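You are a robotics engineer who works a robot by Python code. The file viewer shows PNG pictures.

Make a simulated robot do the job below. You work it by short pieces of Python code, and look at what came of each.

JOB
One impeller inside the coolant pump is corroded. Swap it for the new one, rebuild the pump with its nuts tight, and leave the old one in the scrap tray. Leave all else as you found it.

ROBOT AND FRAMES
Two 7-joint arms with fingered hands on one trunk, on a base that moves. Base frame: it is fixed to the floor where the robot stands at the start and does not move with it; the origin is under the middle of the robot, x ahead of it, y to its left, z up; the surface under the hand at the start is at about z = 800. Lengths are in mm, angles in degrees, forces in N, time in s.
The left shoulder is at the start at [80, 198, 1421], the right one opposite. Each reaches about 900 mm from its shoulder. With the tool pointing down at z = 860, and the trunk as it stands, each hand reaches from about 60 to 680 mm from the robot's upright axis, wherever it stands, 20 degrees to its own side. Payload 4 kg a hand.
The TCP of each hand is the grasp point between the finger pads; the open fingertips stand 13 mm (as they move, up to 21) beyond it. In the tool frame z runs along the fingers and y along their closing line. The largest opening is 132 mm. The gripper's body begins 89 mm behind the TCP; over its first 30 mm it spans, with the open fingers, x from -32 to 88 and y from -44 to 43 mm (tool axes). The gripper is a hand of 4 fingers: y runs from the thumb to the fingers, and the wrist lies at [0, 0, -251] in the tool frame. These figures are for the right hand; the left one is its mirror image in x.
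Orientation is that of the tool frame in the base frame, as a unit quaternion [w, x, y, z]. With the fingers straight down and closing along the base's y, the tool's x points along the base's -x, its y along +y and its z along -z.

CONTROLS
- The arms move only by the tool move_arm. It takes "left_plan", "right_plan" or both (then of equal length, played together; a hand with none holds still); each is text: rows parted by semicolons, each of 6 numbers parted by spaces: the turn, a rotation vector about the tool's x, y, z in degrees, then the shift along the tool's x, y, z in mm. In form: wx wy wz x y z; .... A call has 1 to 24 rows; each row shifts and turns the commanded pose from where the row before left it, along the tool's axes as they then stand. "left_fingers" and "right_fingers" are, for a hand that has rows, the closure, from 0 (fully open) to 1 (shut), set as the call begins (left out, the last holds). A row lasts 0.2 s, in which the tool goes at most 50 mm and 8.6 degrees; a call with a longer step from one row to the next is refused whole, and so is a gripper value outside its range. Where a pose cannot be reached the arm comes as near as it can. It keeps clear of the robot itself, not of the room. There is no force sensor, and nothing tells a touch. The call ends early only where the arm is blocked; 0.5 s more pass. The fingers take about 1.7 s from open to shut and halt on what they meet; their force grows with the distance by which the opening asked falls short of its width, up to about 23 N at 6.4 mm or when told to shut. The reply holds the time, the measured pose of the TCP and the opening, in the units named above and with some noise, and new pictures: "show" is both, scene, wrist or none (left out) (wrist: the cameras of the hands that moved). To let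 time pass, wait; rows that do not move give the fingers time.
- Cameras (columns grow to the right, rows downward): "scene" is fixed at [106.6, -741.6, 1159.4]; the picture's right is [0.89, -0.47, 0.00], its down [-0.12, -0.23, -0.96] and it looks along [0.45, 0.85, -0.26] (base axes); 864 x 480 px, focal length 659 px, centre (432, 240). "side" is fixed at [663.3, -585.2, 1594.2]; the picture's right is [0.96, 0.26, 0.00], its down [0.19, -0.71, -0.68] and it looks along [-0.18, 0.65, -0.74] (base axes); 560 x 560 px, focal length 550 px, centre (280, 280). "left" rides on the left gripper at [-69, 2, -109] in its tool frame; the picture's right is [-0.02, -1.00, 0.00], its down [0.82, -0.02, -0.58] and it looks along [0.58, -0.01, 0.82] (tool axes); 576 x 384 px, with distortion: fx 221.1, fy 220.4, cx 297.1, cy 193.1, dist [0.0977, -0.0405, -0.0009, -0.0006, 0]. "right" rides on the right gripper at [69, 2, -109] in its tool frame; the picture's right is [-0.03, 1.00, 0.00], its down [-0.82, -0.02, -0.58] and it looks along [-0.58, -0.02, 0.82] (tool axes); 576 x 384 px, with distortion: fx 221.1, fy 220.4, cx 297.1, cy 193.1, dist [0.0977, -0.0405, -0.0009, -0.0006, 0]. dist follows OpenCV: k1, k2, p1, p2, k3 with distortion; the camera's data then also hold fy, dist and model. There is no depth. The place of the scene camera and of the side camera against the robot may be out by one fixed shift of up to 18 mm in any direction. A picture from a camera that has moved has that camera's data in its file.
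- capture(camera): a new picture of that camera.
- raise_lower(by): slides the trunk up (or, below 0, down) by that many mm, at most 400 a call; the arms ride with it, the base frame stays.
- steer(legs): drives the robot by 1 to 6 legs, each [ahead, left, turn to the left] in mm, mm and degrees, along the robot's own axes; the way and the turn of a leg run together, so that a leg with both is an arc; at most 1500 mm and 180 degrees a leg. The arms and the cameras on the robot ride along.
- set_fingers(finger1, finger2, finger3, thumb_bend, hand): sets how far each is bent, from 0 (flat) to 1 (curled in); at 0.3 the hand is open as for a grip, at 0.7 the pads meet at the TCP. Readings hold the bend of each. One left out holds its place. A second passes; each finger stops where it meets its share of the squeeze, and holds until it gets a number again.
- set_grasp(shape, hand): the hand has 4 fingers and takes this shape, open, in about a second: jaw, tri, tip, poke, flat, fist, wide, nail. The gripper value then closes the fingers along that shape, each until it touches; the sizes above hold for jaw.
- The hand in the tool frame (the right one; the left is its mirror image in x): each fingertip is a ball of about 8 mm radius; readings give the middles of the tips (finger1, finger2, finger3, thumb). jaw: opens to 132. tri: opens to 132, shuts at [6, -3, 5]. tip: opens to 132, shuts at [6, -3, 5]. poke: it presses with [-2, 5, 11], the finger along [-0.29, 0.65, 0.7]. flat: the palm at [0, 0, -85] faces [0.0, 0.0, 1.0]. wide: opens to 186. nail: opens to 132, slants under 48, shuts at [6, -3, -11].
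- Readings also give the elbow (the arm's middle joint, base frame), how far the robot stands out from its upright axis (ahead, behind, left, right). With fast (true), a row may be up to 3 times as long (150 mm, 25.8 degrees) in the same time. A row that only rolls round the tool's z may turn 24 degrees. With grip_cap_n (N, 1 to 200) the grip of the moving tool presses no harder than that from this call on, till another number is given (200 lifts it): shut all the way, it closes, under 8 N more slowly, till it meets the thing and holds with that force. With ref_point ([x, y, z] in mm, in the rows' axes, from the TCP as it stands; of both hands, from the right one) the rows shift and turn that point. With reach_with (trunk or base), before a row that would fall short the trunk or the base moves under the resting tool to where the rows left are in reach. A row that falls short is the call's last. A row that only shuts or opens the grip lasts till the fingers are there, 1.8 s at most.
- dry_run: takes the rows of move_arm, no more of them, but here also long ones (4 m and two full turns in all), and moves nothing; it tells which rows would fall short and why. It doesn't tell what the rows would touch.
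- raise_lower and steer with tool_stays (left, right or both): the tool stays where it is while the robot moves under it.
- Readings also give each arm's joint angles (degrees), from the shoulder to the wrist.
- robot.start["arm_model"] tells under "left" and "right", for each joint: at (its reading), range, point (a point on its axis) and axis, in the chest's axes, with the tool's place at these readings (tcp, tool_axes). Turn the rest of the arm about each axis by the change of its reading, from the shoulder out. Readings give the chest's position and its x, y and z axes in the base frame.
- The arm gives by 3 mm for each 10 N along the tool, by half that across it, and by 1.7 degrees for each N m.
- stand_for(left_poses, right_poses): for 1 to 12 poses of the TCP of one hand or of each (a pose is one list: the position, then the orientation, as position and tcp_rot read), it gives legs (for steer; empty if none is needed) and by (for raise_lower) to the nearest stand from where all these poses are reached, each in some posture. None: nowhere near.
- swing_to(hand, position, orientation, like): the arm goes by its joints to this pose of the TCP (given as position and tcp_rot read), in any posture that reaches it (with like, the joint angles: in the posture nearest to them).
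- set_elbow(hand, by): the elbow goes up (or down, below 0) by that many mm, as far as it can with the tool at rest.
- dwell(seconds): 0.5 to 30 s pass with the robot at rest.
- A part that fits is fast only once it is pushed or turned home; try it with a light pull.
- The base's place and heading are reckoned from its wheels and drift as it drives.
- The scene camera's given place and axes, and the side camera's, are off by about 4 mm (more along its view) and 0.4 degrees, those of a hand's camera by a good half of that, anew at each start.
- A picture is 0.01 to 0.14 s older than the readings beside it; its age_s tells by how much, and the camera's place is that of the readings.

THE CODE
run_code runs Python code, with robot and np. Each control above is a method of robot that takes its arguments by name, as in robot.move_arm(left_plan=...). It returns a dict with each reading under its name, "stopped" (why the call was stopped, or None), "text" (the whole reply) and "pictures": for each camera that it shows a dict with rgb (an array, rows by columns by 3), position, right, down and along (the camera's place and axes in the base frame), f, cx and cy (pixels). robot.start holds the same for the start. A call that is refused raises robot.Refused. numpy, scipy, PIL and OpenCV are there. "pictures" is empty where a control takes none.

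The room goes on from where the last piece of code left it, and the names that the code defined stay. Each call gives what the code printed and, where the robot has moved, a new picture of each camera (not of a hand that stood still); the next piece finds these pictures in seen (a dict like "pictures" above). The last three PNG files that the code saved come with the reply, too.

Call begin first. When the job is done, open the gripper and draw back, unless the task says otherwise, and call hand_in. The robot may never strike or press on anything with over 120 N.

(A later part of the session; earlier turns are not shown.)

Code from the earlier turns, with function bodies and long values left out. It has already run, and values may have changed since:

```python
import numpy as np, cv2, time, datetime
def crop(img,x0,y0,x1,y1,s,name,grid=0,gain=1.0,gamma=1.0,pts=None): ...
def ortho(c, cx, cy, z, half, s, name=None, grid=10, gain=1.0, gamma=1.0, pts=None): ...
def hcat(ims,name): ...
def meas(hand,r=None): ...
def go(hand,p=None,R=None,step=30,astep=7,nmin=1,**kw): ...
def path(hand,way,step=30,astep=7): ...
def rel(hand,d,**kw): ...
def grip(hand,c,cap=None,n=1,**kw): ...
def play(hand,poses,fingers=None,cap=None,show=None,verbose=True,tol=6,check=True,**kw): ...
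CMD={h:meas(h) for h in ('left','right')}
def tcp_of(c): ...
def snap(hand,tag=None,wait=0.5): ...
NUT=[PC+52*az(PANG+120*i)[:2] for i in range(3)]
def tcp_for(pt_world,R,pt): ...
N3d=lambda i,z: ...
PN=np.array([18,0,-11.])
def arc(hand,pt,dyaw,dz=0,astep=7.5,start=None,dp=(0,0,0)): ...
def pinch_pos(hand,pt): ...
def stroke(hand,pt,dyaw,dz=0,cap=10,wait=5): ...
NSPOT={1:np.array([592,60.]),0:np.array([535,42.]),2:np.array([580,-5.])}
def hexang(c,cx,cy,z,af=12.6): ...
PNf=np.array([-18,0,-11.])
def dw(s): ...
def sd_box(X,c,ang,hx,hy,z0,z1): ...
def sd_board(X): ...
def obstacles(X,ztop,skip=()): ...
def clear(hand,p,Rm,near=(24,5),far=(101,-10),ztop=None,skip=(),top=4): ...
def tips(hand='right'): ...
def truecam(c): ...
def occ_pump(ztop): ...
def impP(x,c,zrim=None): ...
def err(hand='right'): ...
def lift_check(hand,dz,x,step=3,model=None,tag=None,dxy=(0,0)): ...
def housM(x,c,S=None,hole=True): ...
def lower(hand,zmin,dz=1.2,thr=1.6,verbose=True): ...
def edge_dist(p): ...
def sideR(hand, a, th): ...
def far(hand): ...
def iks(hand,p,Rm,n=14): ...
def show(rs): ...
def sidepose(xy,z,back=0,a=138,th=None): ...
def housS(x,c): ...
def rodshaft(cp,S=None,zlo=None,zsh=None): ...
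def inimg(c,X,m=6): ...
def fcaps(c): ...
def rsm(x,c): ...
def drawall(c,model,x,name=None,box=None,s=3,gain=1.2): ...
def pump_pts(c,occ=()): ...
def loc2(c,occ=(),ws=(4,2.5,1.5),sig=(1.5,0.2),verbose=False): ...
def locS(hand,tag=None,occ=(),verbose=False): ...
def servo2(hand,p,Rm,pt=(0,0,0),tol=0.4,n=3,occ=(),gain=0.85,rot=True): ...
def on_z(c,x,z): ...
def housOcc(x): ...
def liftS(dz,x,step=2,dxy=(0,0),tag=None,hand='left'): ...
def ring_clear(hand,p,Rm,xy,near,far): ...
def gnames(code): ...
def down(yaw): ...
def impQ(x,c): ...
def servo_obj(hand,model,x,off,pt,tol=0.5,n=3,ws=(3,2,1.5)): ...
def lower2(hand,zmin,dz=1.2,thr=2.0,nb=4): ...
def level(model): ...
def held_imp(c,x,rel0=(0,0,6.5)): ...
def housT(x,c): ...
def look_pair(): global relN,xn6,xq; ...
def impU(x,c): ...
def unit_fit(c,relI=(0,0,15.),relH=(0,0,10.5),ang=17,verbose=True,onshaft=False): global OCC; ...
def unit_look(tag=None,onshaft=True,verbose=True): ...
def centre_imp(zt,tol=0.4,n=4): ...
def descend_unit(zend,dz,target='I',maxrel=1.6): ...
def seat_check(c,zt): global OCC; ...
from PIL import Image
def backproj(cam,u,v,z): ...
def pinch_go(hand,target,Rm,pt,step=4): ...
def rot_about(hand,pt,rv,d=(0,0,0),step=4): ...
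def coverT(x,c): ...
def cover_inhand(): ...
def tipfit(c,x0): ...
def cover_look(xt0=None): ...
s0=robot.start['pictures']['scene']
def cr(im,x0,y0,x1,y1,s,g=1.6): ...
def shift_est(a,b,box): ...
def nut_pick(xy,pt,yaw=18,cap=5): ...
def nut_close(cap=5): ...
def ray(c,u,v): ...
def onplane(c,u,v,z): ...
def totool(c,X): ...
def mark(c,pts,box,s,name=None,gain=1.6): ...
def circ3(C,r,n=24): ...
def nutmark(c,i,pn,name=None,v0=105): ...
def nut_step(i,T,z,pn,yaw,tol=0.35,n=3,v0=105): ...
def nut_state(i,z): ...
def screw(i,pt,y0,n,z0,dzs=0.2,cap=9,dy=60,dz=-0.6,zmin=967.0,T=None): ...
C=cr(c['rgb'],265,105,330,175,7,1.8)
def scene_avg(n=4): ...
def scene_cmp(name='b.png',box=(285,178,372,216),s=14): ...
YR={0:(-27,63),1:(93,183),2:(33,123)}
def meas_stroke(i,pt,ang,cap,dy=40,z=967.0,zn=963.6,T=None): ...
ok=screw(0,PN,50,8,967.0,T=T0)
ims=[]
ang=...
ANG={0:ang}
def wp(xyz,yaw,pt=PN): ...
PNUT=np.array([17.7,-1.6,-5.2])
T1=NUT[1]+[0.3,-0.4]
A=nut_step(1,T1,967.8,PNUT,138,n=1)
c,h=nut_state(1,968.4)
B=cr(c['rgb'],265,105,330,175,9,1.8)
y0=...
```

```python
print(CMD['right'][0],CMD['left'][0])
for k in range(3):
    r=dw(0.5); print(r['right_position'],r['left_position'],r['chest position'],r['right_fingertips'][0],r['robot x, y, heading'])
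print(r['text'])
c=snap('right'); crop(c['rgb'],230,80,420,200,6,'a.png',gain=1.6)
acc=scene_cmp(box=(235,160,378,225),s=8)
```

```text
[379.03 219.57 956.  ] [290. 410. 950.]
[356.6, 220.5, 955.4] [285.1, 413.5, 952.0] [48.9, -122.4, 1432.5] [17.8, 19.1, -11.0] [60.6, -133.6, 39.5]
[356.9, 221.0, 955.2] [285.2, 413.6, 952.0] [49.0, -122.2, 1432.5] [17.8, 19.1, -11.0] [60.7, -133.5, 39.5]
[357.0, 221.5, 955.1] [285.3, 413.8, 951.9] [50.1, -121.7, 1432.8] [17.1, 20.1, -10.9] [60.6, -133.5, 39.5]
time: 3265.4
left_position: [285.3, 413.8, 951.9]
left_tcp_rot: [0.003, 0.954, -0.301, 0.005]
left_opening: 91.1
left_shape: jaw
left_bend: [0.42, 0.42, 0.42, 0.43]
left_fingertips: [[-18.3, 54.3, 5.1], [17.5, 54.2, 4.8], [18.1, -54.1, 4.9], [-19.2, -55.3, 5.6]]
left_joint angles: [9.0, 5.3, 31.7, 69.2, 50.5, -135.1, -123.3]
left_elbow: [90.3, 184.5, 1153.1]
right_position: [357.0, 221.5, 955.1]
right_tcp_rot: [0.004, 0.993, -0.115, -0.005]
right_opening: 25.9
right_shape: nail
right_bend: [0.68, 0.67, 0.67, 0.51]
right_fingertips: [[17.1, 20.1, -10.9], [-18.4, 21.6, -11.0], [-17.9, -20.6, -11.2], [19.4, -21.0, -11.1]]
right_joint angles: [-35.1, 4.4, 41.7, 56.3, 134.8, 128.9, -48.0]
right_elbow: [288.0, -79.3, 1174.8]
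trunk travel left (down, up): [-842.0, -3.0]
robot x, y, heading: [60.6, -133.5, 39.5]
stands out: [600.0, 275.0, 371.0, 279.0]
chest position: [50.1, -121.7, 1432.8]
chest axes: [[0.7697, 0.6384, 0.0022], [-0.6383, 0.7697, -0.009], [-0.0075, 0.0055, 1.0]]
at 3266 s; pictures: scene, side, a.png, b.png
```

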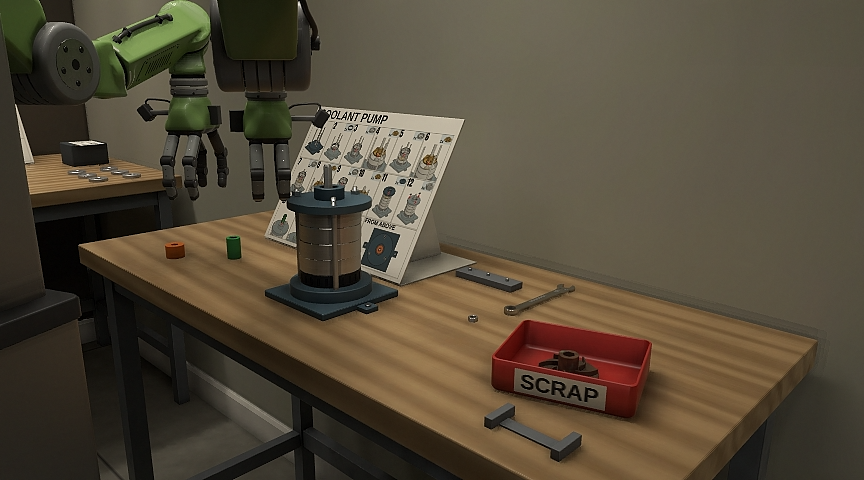

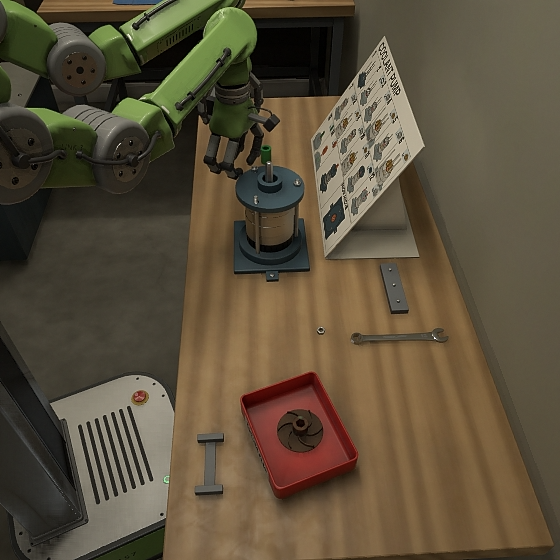

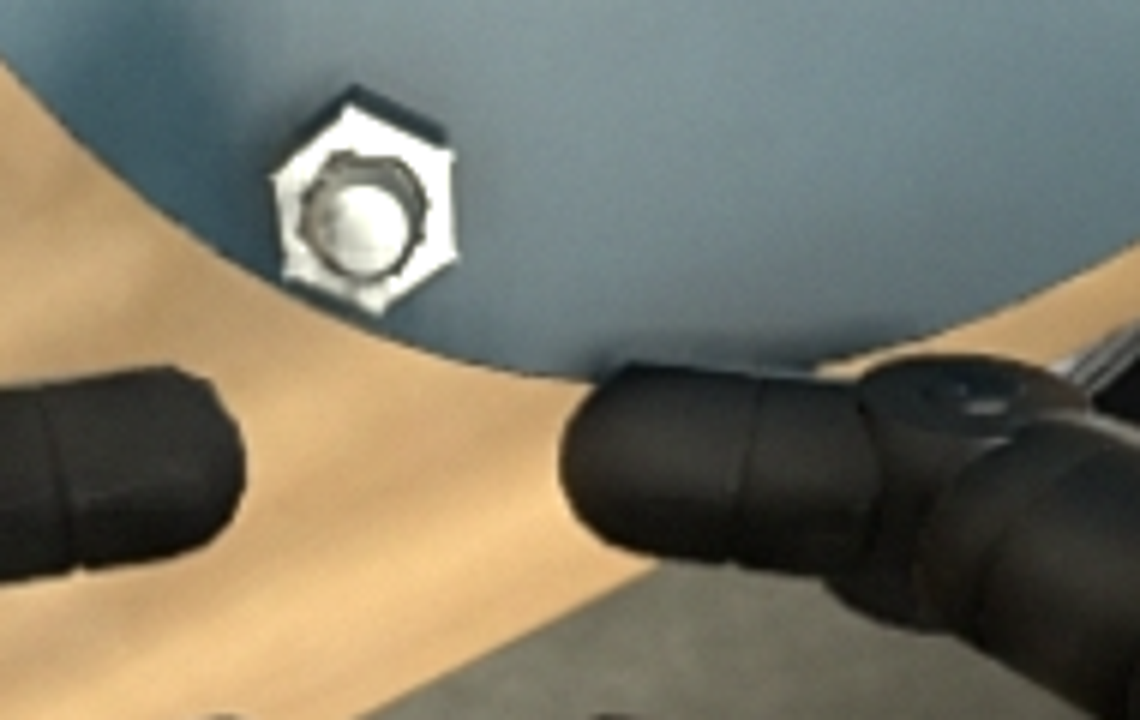

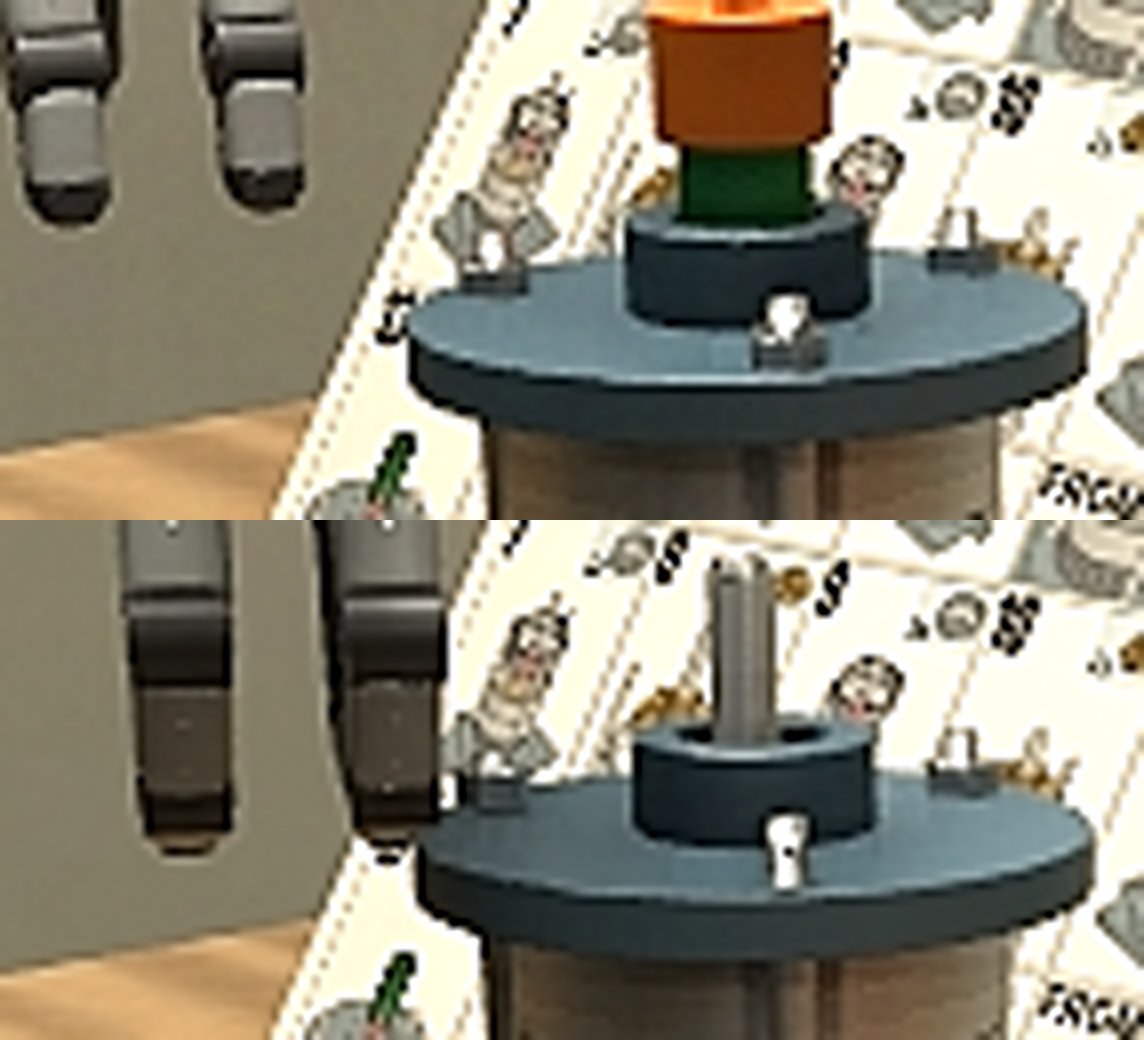

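```python
rel('right',[-27,4,0],step=9,tol=40,check=False); r=dw(0.7); print(r['right_position'],r['chest position'],r['chest axes'])
rel('right',[0,0,25],step=8,tol=40,check=False); r=dw(0.7); print(r['right_position'],r['left_position'],r['chest position'],r['chest axes'],r['robot x, y, heading'])
acc=scene_cmp(box=(260,160,400,325),s=4)
print('cover L',shift_est(s0['rgb'],acc,(290,204,326,216)),'cover R',shift_est(s0['rgb'],acc,(342,198,374,216)),'base',shift_est(s0['rgb'],acc,(265,280,398,322)),'stack',shift_est(s0['rgb'],acc,(296,220,366,280)))
```

```text
right t=3267.9 p [351.8 223.  953.9] yaw 168.3 z-ax [0.004, -0.0, -1.0] err [-0.23 -0.57 -2.1 ] [-0.02 -0.23 -0.11] open 27.8 q [-38, 4, 42, 56, 134, 129, -47] 
[351.7, 223.2, 954.0] [61.5, -126.2, 1433.2] [[0.77, 0.6381, -0.0023], [-0.6381, 0.77, -0.0009], [0.0012, 0.0022, 1.0]]
right t=3270.5 p [351.3 222.2 978.7] yaw 168.3 z-ax [0.004, -0.002, -1.0] err [-0.73 -1.37 -2.3 ] [-0.14 -0.22 -0.11] open 26.7 q [-38, 3, 47, 57, 129, 136, -52] 
[351.4, 222.3, 978.8] [289.7, 414.6, 947.3] [62.1, -128.1, 1426.5] [[0.77, 0.6381, -0.0023], [-0.6381, 0.77, -0.001], [0.0011, 0.0022, 1.0]] [60.7, -133.6, 39.4]
cover L [ 0.94  0.   -0.7 ] cover R [0.96 0.25 0.  ] base [0.94 0.   0.  ] stack [0.9 0.  0.3]
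at 3271 s; pictures: scene, right, left, side, b.png
```

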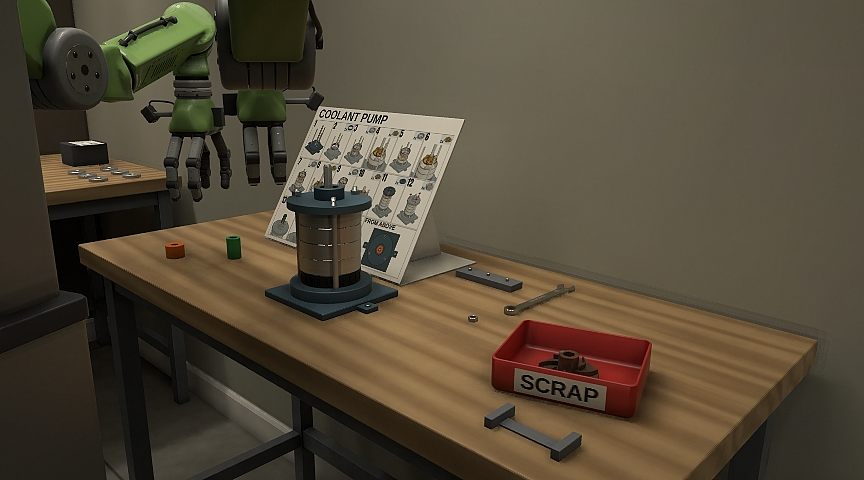

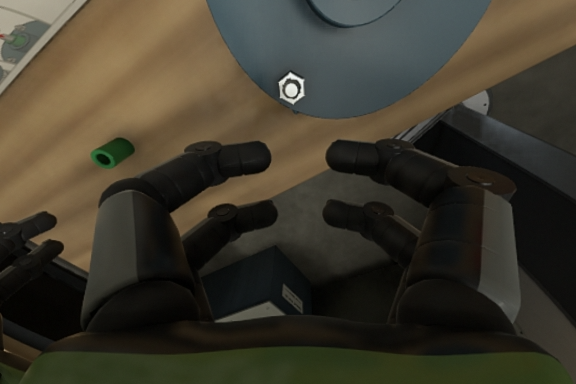

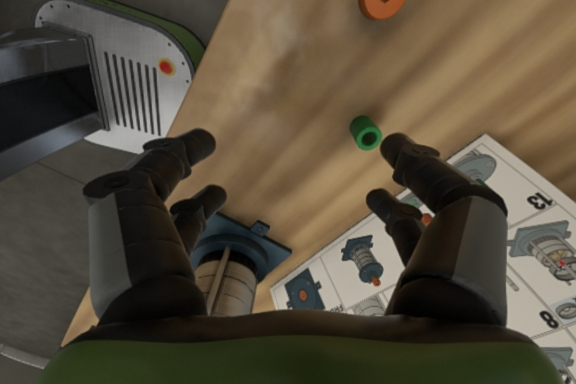

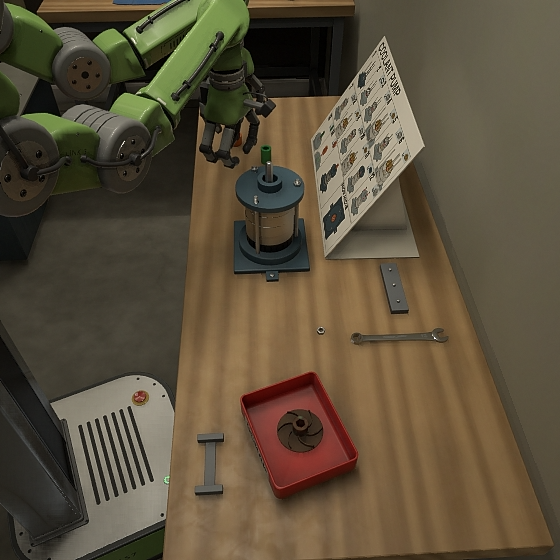

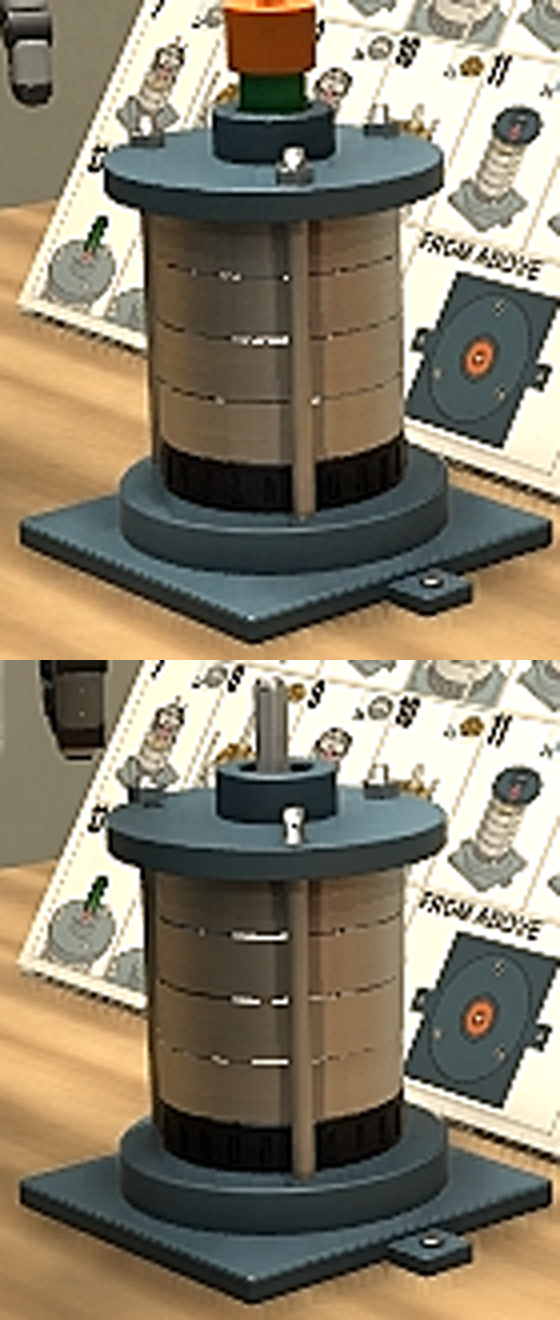

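```python
def yawcmd(hand='right'): return np.degrees(np.arctan2(-CMD[hand][1][1,0],-CMD[hand][1][0,0]))
def regrip(pt,T,z,y0,up=3.5):
    # open, rise a little, swing to y0 over T, then come down to z
    grip('right',0.8,n=1,verbose=False)
    cur=pinch_pos('right',pt); pc=CMD['right'][0]+CMD['right'][1]@pt
    off=np.clip(pc-cur,-3,3)   # static offset of the arm
    rel('right',[0,0,max(0,z+up-cur[2])],nmin=2,verbose=False)
    pc=CMD['right'][0]+CMD['right'][1]@pt
    dy=(y0-yawcmd()+180)%360-180
    dp=np.r_[np.array(T)+0.5*off[:2]-pc[:2],0]
    play('right',arc('right',pt,dy,0,astep=8.4,dp=dp),verbose=False,check=False)
    e=np.r_[T,z]-pinch_pos('right',pt)
    rel('right',e,nmin=2,verbose=False)
    e=np.r_[T,z]-pinch_pos('right',pt)
    if np.abs(e[:2]).max()>1.0 or e[2]>1.0:
        rel('right',[*(e[:2]*0.8),max(e[2]*0.8,-0.3)],verbose=False); e=np.r_[T,z]-pinch_pos('right',pt)
    return -e
def screw2(i,pt,y0,n,z0,dzs=0.2,cap=9,dy=60,zmin=967.6,T=None):
    T=NUT[i] if T is None else T
    for k in range(n):
        z=max(zmin,z0-dzs*k)
        e=regrip(pt,T,z,y0)
        tp=stroke('right',pt,-dy,0 if z<zmin+0.5 else -0.5,cap=cap)
        pr=[0,3] if pt[0]>0 else [1,2]; w=tp[pr[0],1]-tp[pr[1],1]; off=pinch_pos('right',pt)-np.r_[T,z]
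        print(k,np.round(e,1),'w %.1f'%w,'tipz',tp[pr,2],np.round(off,1))
        if w<20 or np.abs(off[:2]).max()>4: print('odd grip'); return False
    return True
go('right',tcp_for(N3d(1,985),down(168),PN),168,step=10,tol=12); dw(0.5)
c,h=nut_state(1,966.5); print(h)
ortho(c,*NUT[1],966.5,14,20,'a.png',grid=0,gain=1.6)
```

```text
right t=3272.2 p [378.4 217.7 972.5] yaw 168.3 z-ax [0.002, -0.002, -1.0] err [-0.65 -2.   -1.5 ] [-0.13 -0.1   0.29] open 26.7 q [-34, 4, 46, 56, 130, 134, -54] 
(np.float64(52.4), array([-1. ,  0.4]), np.float64(5.8))
at 3273 s; pictures: scene, right, side, a.png
```

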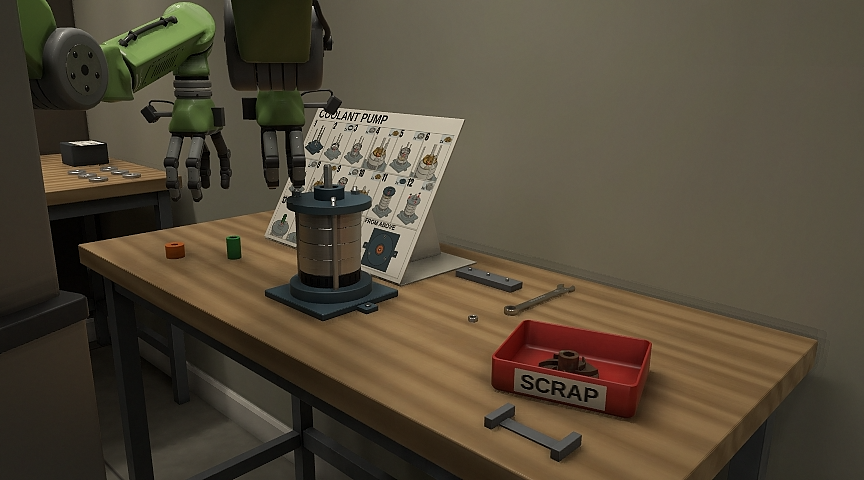

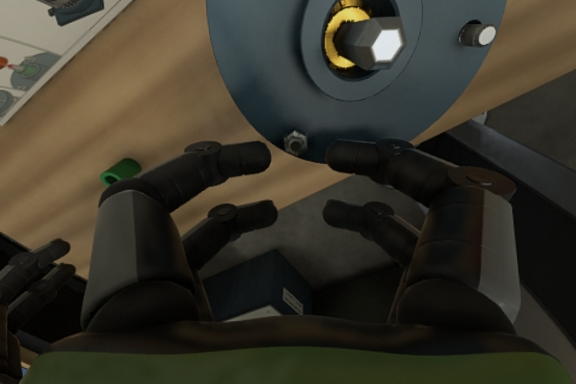

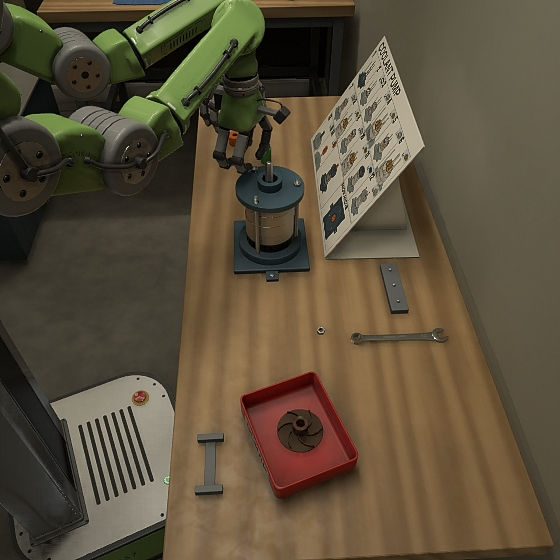

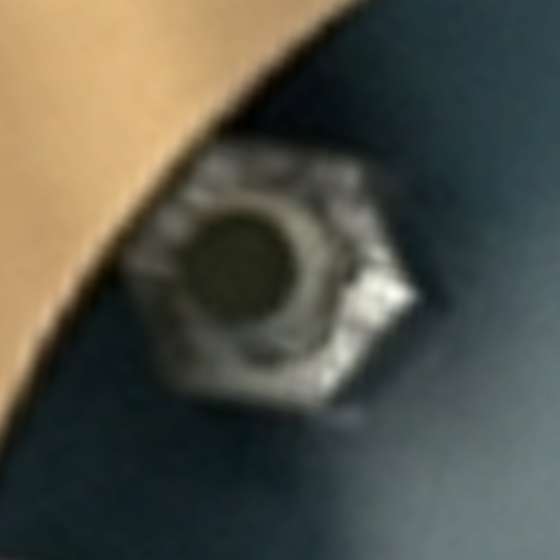

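```python
def hex_raw(i,zn):
    c=snap('right'); h=hexang(c,*NUT[i],zn)
    if h[2]<3 or np.abs(h[1]).max()>2.5:
        best=h
        for dx,dy in ((1.5,0),(-1.5,0),(0,1.5),(0,-1.5)):
            g=hexang(c,NUT[i][0]+dx,NUT[i][1]+dy,zn); g=(g[0],g[1]+[dx,dy],g[2])
            if g[2]>best[2] and np.abs(g[1]).max()<3.5: best=g
        h=best
    return c,h
def meas_stroke(i,pt,ang,cap,dy=40,z=967.6,zn=963.5,sgn=-1):
    lo,hi=YR[i]
    if sgn<0: y0=hi-((hi-ang)%60); d=min(dy,y0-lo)
    else: y0=lo+((ang-lo)%60); d=min(dy,hi-y0)
    e=regrip(pt,NUT[i],z,y0)
    for k in range(3):
        c,h=hex_raw(i,zn); p,R_=tcp_of(c); e=np.r_[NUT[i]+h[1],z]-(p+R_@pt)
        if (np.abs(e[:2]).max()<0.6 and e[2]<0.7 and e[2]>-0.9) or k==2 or np.abs(e).max()>4: break
        rel('right',[*(e[:2]*0.8),max(e[2]*0.8,-0.6)],verbose=False)
    a0=h[0] if abs((h[0]-ang+30)%60-30)<5 else ang
    tp=stroke('right',pt,sgn*d,0,cap=cap,wait=7); off=pinch_pos('right',pt)-np.r_[NUT[i],z]
    c1=snap('right')
    grip('right',0.8,n=4,verbose=False)
    c,h=hex_raw(i,zn)
    turned=(-sgn*(a0-h[0])+10)%60-10
    pr=[0,3] if pt[0]>0 else [1,2]
    print('nut',i,'y0 %.1f stroke %.0f cap %d turned %.1f'%(y0,sgn*d,cap,turned),'e',np.round(e,1),'w %.1f'%(tp[pr[0],1]-tp[pr[1],1]),np.round(off,1),h)
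    v0=115 if pt[0]>0 else 175
    ims.append(np.vstack([cr(c1['rgb'],265,v0,330,v0+70,4,1.8),cr(c['rgb'],265,v0,330,v0+70,4,1.8)]))
    ANG[i]=h[0]
    return h[0],turned,d
ok=screw2(1,PN,171,7,968.3,dzs=0,zmin=968.3)
grip('right',0.8,n=4,verbose=False)
c,h=hex_raw(1,964.7); print(h); ang=h[0]; ims=[]
if ok:
    for k in range(12):
        ang,turned,d=meas_stroke(1,PN,ang,9,z=968.0,zn=max(963.5,964.6-0.14*k))
        if turned<d-15: break
    Image.fromarray(np.hstack(ims[-6:])).save('a.png')
```

```text
0 [ 0.4 -0.5  0.2] w 24.0 tipz [-11.7 -10.8] [ 0.2 -1.7  0.2]
1 [-1.2  0.4 -0.5] w 24.1 tipz [-10.9 -11. ] [-1.5  0.6 -0.7]
2 [0.5 1.3 1.2] w 24.2 tipz [-11.  -11.4] [0.4 0.4 0.5]
3 [ 1.   0.3 -0.2] w 22.6 tipz [-10.3 -11.4] [ 0.8 -0.8 -0.3]
4 [ 1.3 -0.3 -1.8] w 22.7 tipz [-11.2 -11.1] [ 0.1 -1.1  1. ]
right t=3320.2 p [379.3 218.1 954.9] yaw 171.1 z-ax [-0.0, -0.006, -1.0] err [ 1.6  -5.22 -4.26] [-0.34  0.03  0.05] open 25.9 q [-34, 5, 42, 57, 132, 131, -55] 
time: 3320.2
left_position: [289.2, 414.7, 948.1]
left_tcp_rot: [0.002, 0.954, -0.301, 0.002]
left_opening: 91.1
left_shape: jaw
left_bend: [0.42, 0.42, 0.42, 0.43]
left_fingertips: [[-18.3, 54.3, 5.1], [17.5, 54.2, 4.8], [18.1, -54.1, 4.9], [-19.2, -55.3, 5.6]]
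left_joint angles: [9.7, 5.2, 31.7, 70.0, 51.6, -136.3, -123.0]
left_elbow: [90.9, 182.6, 1146.5]
right_position: [379.3, 218.1, 954.9]
right_tcp_rot: [0.003, 0.997, -0.078, 0.0]
right_opening: 25.9
right_shape: nail
right_bend: [0.67, 0.67, 0.67, 0.52]
right_fingertips: [[18.2, 21.5, -10.7], [-18.5, 20.0, -11.3], [-17.8, -21.0, -11.8], [18.9, -20.8, -10.2]]
right_joint angles: [-34.3, 5.3, 41.6, 57.0, 132.2, 130.9, -54.7]
right_elbow: [295.5, -74.1, 1169.2]
right joints allow a turn about the tool's z of: [230.0, -120.0]
trunk travel left (down, up): [-834.0, 5.0]
robot x, y, heading: [60.7, -133.6, 39.4]
stands out: [602.0, 275.0, 367.0, 291.0]
chest position: [61.1, -127.8, 1426.6]
chest axes: [[0.77, 0.6381, -0.0024], [-0.6381, 0.77, -0.0009], [0.0013, 0.0023, 1.0]]
Traceback (most recent call last):
  File "code225", line 31, in <module>
    ok=screw2(1,PN,171,7,968.3,dzs=0,zmin=968.3)
  File "code224", line 22, in screw2
    e=regrip(pt,T,z,y0)
  File "code224", line 13, in regrip
    rel('right',e,nmin=2,verbose=False)
    ~~~^^^^^^^^^^^^^^^^^^^^^^^^^^^^^^^^
Short: None
at 3320 s; pictures: scene, right, side
```

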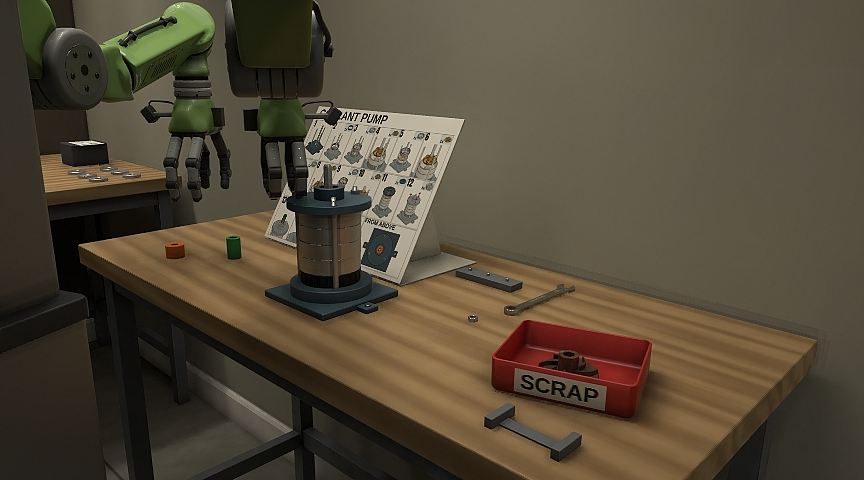

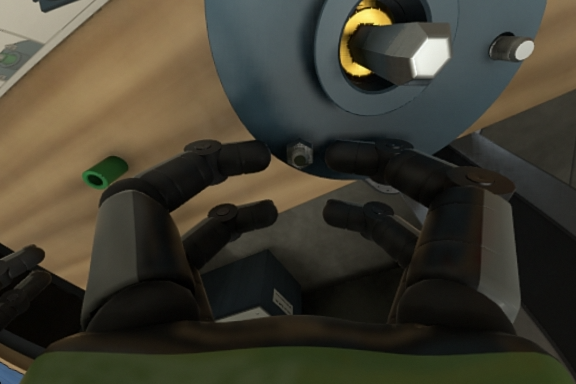

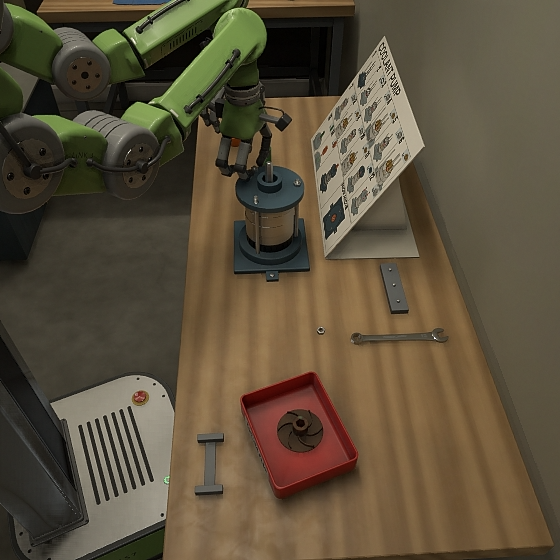

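```python
rel('right',[0,0,6],nmin=2,tol=14); dw(0.6); print(meas('right')[0],CMD['right'][0])
def rebase(hand):
    CMD[hand]=(meas(hand)[0].copy(),CMD[hand][1])
rebase('right')
def regrip(pt,T,z,y0,up=4.0):
    grip('right',0.8,n=1,verbose=False,tol=12)
    cur=pinch_pos('right',pt)
    rel('right',[0,0,max(0,z+up-cur[2])],nmin=2,verbose=False,tol=12)
    if np.abs(meas('right')[0]-CMD['right'][0]).max()>3: rebase('right')
    cur=pinch_pos('right',pt)
    if cur[2]<z+1.5: rel('right',[0,0,z+up-cur[2]],verbose=False,tol=12); cur=pinch_pos('right',pt)
    dy=(y0-yawcmd()+180)%360-180
    play('right',arc('right',pt,dy,0,astep=8.4,dp=np.r_[(np.array(T)-cur[:2])*0.7,0]),verbose=False,check=False,tol=12)
    for k in range(3):
        e=np.r_[T,z]-pinch_pos('right',pt)
        if np.abs(e[:2]).max()<1.1 and -1.0<e[2]<0.9: break
        dz=e[2]*(0.7 if e[2]<0 else 0.9)
        if k>0 and e[2]<0: dz=max(dz,-1.2)
        rel('right',[*(e[:2]*0.75),dz],nmin=1,verbose=False,tol=12)
    return pinch_pos('right',pt)-np.r_[T,z]
ok=screw2(1,PN,171,2,968.3,dzs=0,zmin=968.3)
grip('right',0.8,n=4,verbose=False)
c,h=hex_raw(1,964.7); print(h); ang=h[0]; ims=[]
if ok:
    for k in range(12):
        ang,turned,d=meas_stroke(1,PN,ang,9,z=968.0,zn=max(963.5,964.6-0.14*k))
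        if turned<d-15: break
    Image.fromarray(np.hstack(ims[-6:])).save('a.png')
```

```text
right t=3321.1 p [379.4 220.7 963. ] yaw 170.9 z-ax [-0.0, -0.004, -1.0] err [ 1.7  -2.62 -2.16] [-0.23  0.02 -0.06] open 25.9 q [-34, 5, 42, 57, 131, 132, -55] 
[378.6 220.3 962. ] [377.7  223.32 965.16]
0 [ 1.   1.  -0.4] w 24.4 tipz [-11.5 -11.1] [-0.3 -0.2  0.5]
1 [ 0.8 -0.3  0.9] w 22.4 tipz [-11.  -10.7] [1.  0.5 1.8]
(np.float64(51.1), array([-0.1, -0.9]), np.float64(6.1))
nut 1 y0 171.1 stroke -40 cap 9 turned 39.6 e [ 0.   0.1 -0.4] w 24.5 [-0.7  0.9  0.5] (np.float64(12.3), array([-0.6, -0.5]), np.float64(7.5))
nut 1 y0 132.3 stroke -39 cap 9 turned 38.7 e [ 0.1  0.6 -0.2] w 23.6 [ 0.6 -1.3  1.5] (np.float64(33.5), array([0.7, 0.3]), np.float64(5.0))
nut 1 y0 153.5 stroke -40 cap 9 turned 40.0 e [ 0.2 -0.4  1. ] w 23.3 [0.2 0.  0.6] (np.float64(53.8), array([0.3, 1.7]), np.float64(4.6))
nut 1 y0 173.8 stroke -40 cap 9 turned 40.3 e [-0.4  0.4 -0.4] w 22.5 [0.1 0.  0.5] (np.float64(14.9), array([0.7, 0.7]), np.float64(7.7))
nut 1 y0 134.9 stroke -40 cap 9 turned 40.8 e [-0.1  0.4 -0.7] w 23.7 [-0.7 -0.4  1.8] (np.float64(34.0), array([0. , 1.3]), np.float64(4.4))
nut 1 y0 154.0 stroke -40 cap 9 turned 40.8 e [-0.2  0.  -0.3] w 22.8 [-0.7 -0.1  1.1] (np.float64(55.7), array([ 0.8, -1.2]), np.float64(6.5))
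nut 1 y0 175.7 stroke -40 cap 9 turned 37.9 e [ 0.1  0.4 -0.2] w 24.7 [-0.1  0.5  0.6] (np.float64(17.2), array([-0.1, -0.2]), np.float64(6.4))
nut 1 y0 137.2 stroke -40 cap 9 turned 38.5 e [ 0.5 -0.3  0.5] w 22.7 [0.  0.1 1.6] (np.float64(38.0), array([-1.2,  1. ]), np.float64(4.5))
nut 1 y0 158.0 stroke -40 cap 9 turned 38.3 e [ 0.1 -0.1 -0.6] w 23.9 [-0.9  0.8  1.7] (np.float64(59.4), array([-1.4,  1.3]), np.float64(5.5))
nut 1 y0 179.4 stroke -40 cap 9 turned 31.7 e [-0.4  0.  -0.6] w 24.0 [-0.8  0.8  2.1] (np.float64(28.4), array([-0.4,  0.9]), np.float64(7.2))
nut 1 y0 148.4 stroke -40 cap 9 turned 16.6 e [ 0.1 -0.3  0.8] w 23.8 [-1.   0.9  1.8] (np.float64(12.7), array([0.3, 1.1]), np.float64(5.3))
at 3475 s; pictures: scene, right, side, a.png
```

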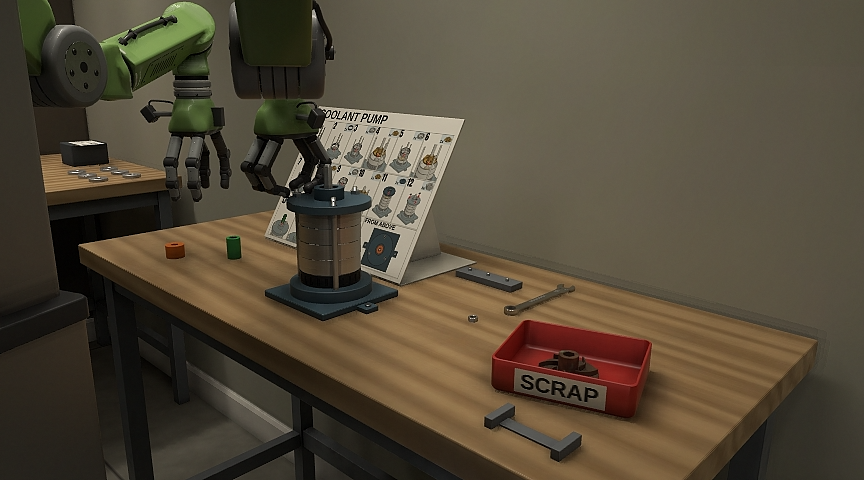

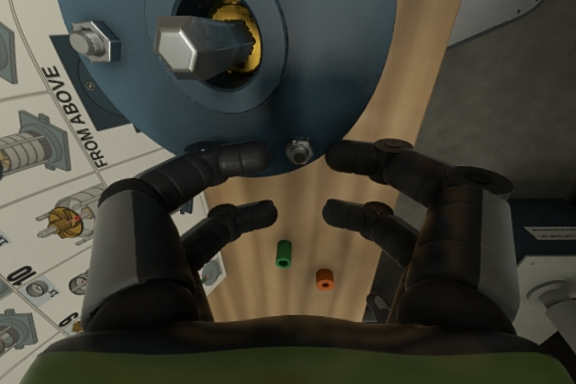

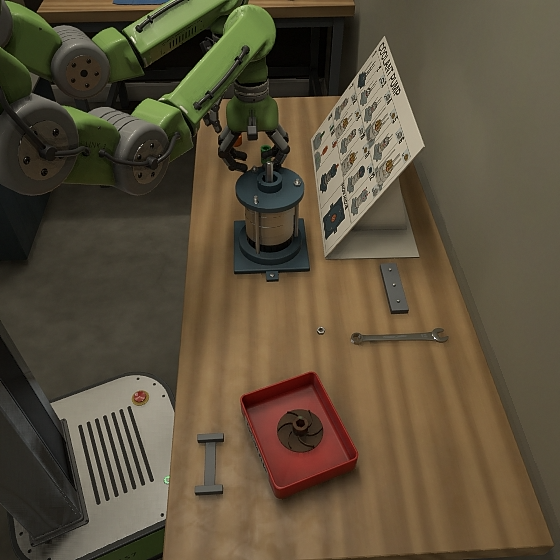

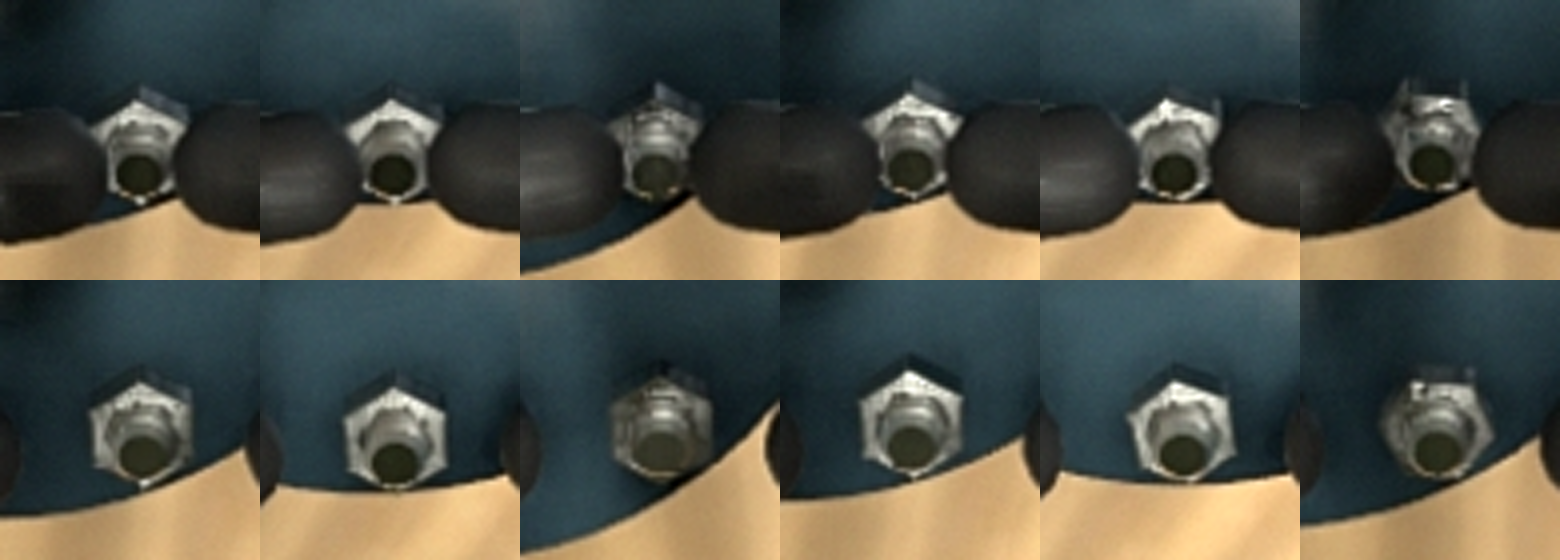

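```python
grip('right',0.8,cap=5,n=1,verbose=False)
rel('right',[0,0,30],step=8,tol=12,verbose=False)
way=[wp((385,205,1030),110),wp((378,150,1030),110),wp((430,100,1030),90),wp((500,70,1020),50),wp((579.5,-5.8,950),18,PNf),wp((579.5,-5.8,832),18,PNf)]
play('right',path('right',way,step=20),tol=12); dw(0.5)
print(pinch_pos('right',PNf))
c,xyn=nut_pick(np.array(NSPOT[2]),PNf)
crop(c['rgb'],260,170,340,245,8,'a.png',gain=1.8)
```

```text
right t=3483.3 p [562.  -11.7 822.3] yaw 17.7 z-ax [-0.002, -0.002, -1.0] err [-0.38 -0.34  1.3 ] [-0.13  0.1  -0.28] open 25.3 q [5, -2, 18, 74, 144, 110, 72] 
[579.27  -6.12 833.36]
nut [580.7  -7.1] 17.9 4.7 e [0.63 0.02] z 813.7
nut [580.7  -7.2] 17.3 5.0 e [0.53 0.22] z 814.0
nut [579.8  -6.4] 17.7 4.5 e [-0.27 -0.28] z 814.1
touch [(801.2, 802.2), (800.2, 802.2), (799.2, 799.3), (798.2, 798.2), (797.2, 798.4), (796.2, 798.0), (795.2, 796.5)]
(False, np.float64(0.39999999999997726))
pinch [581.1  -6.5 807.4] nut [579.6  -6.2] 18.0 lag 1.2045721255253738
at 3493 s; pictures: scene, right, side, a.png
```

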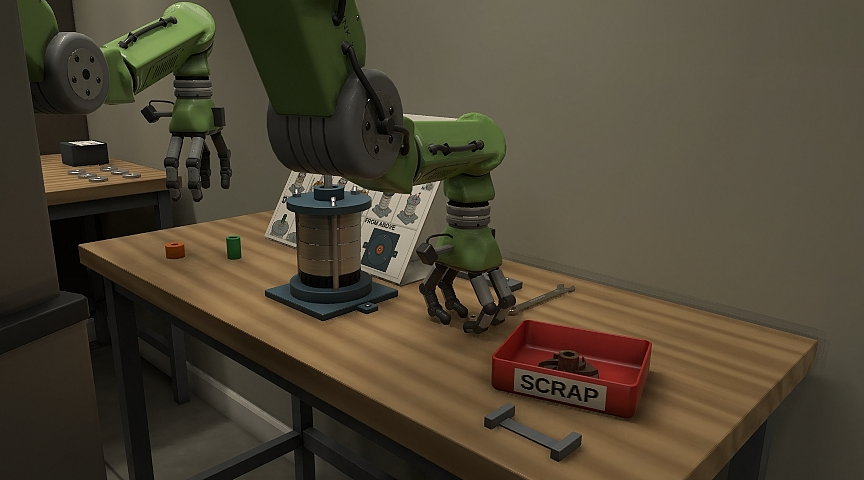

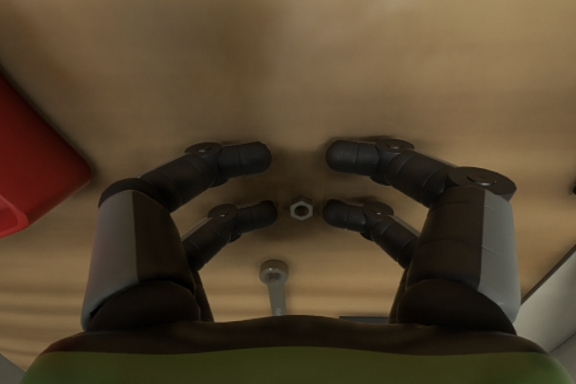

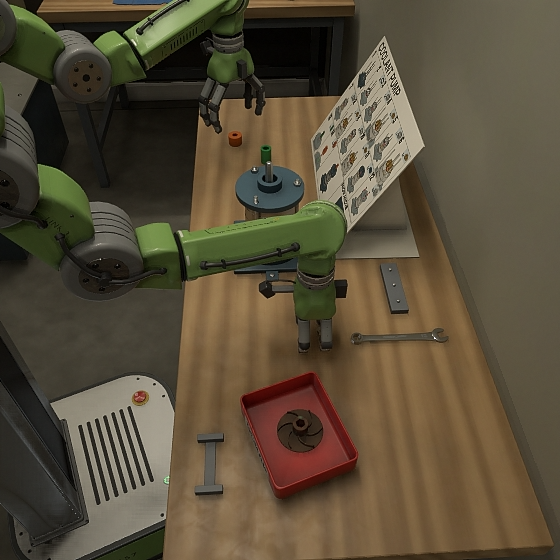

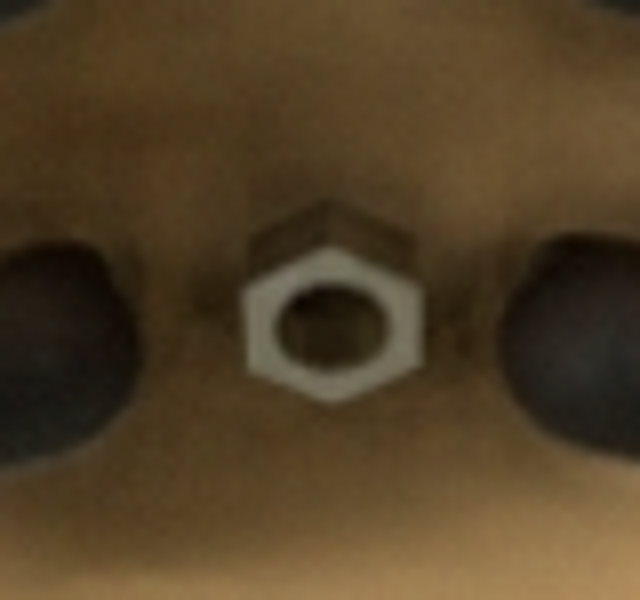

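```python
c0,c1=nut_close()
dw(1.5); c2=snap('right')
hcat([crop(cc['rgb'],276,185,326,235,8,None,gain=2.0) for cc in (c,c0,c1,c2)],'a.png')
```

```text
[[18.4, 4.3, -10.5], [-18.3, 12.4, -12.3], [-18.6, -11.0, -11.3], [19.0, -7.7, -10.8]] [0.76, 0.73, 0.73, 0.86]
796.0 795.1999999999999
[[18.4, 5.8, -9.4], [-18.5, 6.8, -9.9], [-18.3, -6.3, -10.2], [19.2, -7.6, -10.1]] [0.75, 0.75, 0.75, 0.84]
at 3499 s; pictures: scene, right, side, a.png
```

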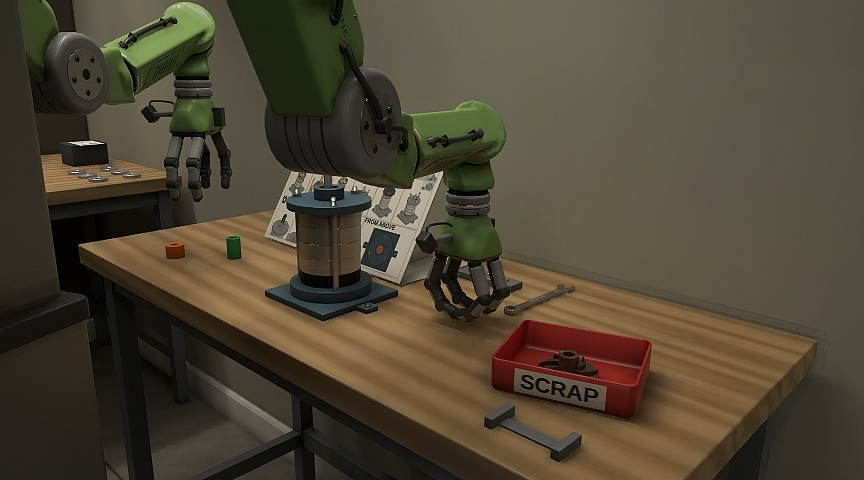

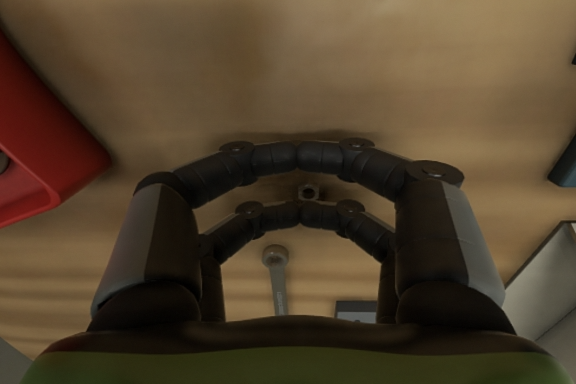

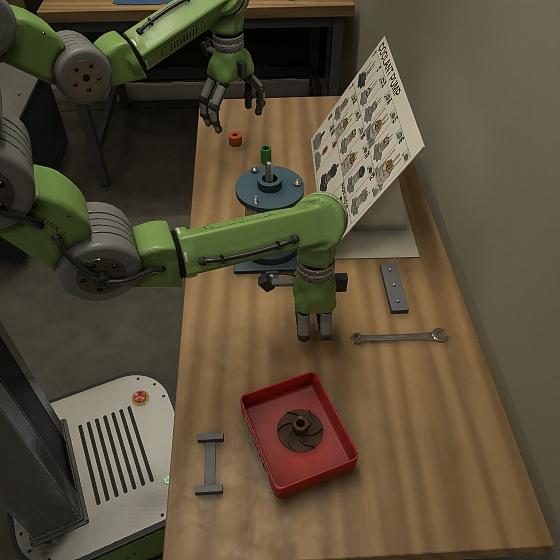

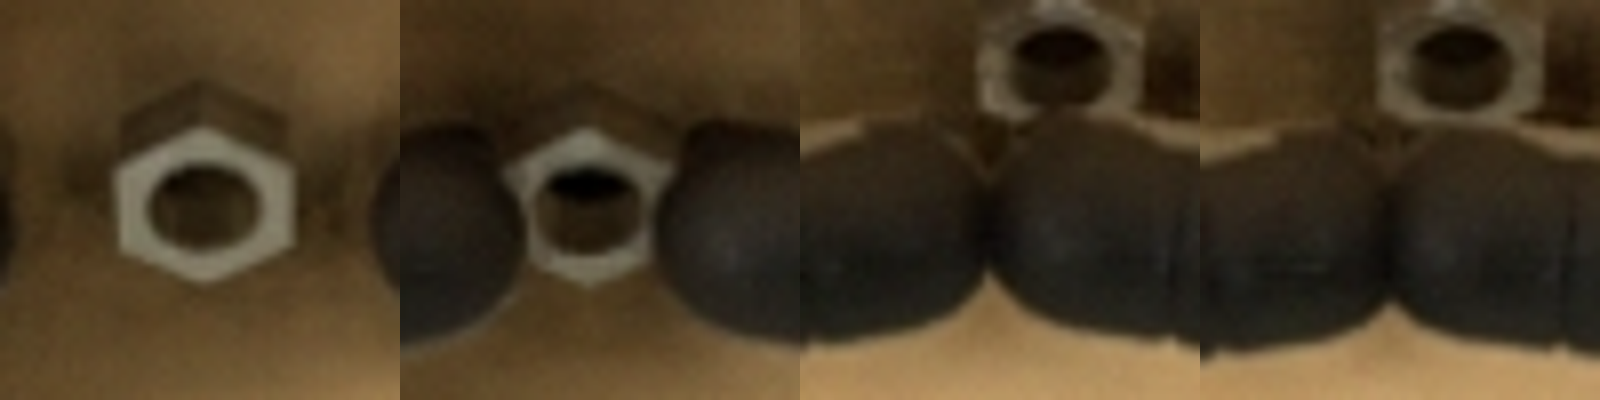

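```python
rel('right',[0,0,8],step=8,verbose=False,tol=12)
grip('right',0.8,cap=5,n=6,verbose=False,tol=12); tips('right')
go('right',tcp_for([578,-1,832],down(18),PN),18,step=12,tol=12); dw(0.5)
c=snap('right')
best=None
for dx in (-3,0,3):
    for dy in (-3,0,3):
        g=hexang(c,578+dx,-1+dy,806.6)
        if np.abs(g[1]).max()<2.5 and (best is None or g[2]>best[2]): best=(g[0],np.array([578+dx,-1+dy])+g[1],g[2])
print(best); tips('right')
ortho(c,*best[1],806.6,14,16,'a.png',grid=0,gain=1.6)
```

```text
[[17.6, 20.8, -11.3], [-17.8, 21.3, -10.9], [-17.9, -20.9, -11.5], [18.3, -20.7, -10.4]] [0.67, 0.67, 0.67, 0.51]
right t=3503.1 p [594.6   2.3 822.2] yaw 17.7 z-ax [-0.004, -0.003, -1.0] err [-0.52 -2.26  1.2 ] [-0.15  0.21 -0.28] open 25.6 q [6, 6, 16, 67, 145, 108, 72] 
(np.float64(17.3), array([575.7,  -2.9]), np.float64(7.7))
[[17.6, 20.8, -11.3], [-17.8, 21.3, -10.9], [-17.9, -20.9, -11.5], [18.3, -20.7, -10.4]] [0.67, 0.67, 0.67, 0.51]
at 3504 s; pictures: scene, right, side, a.png
```

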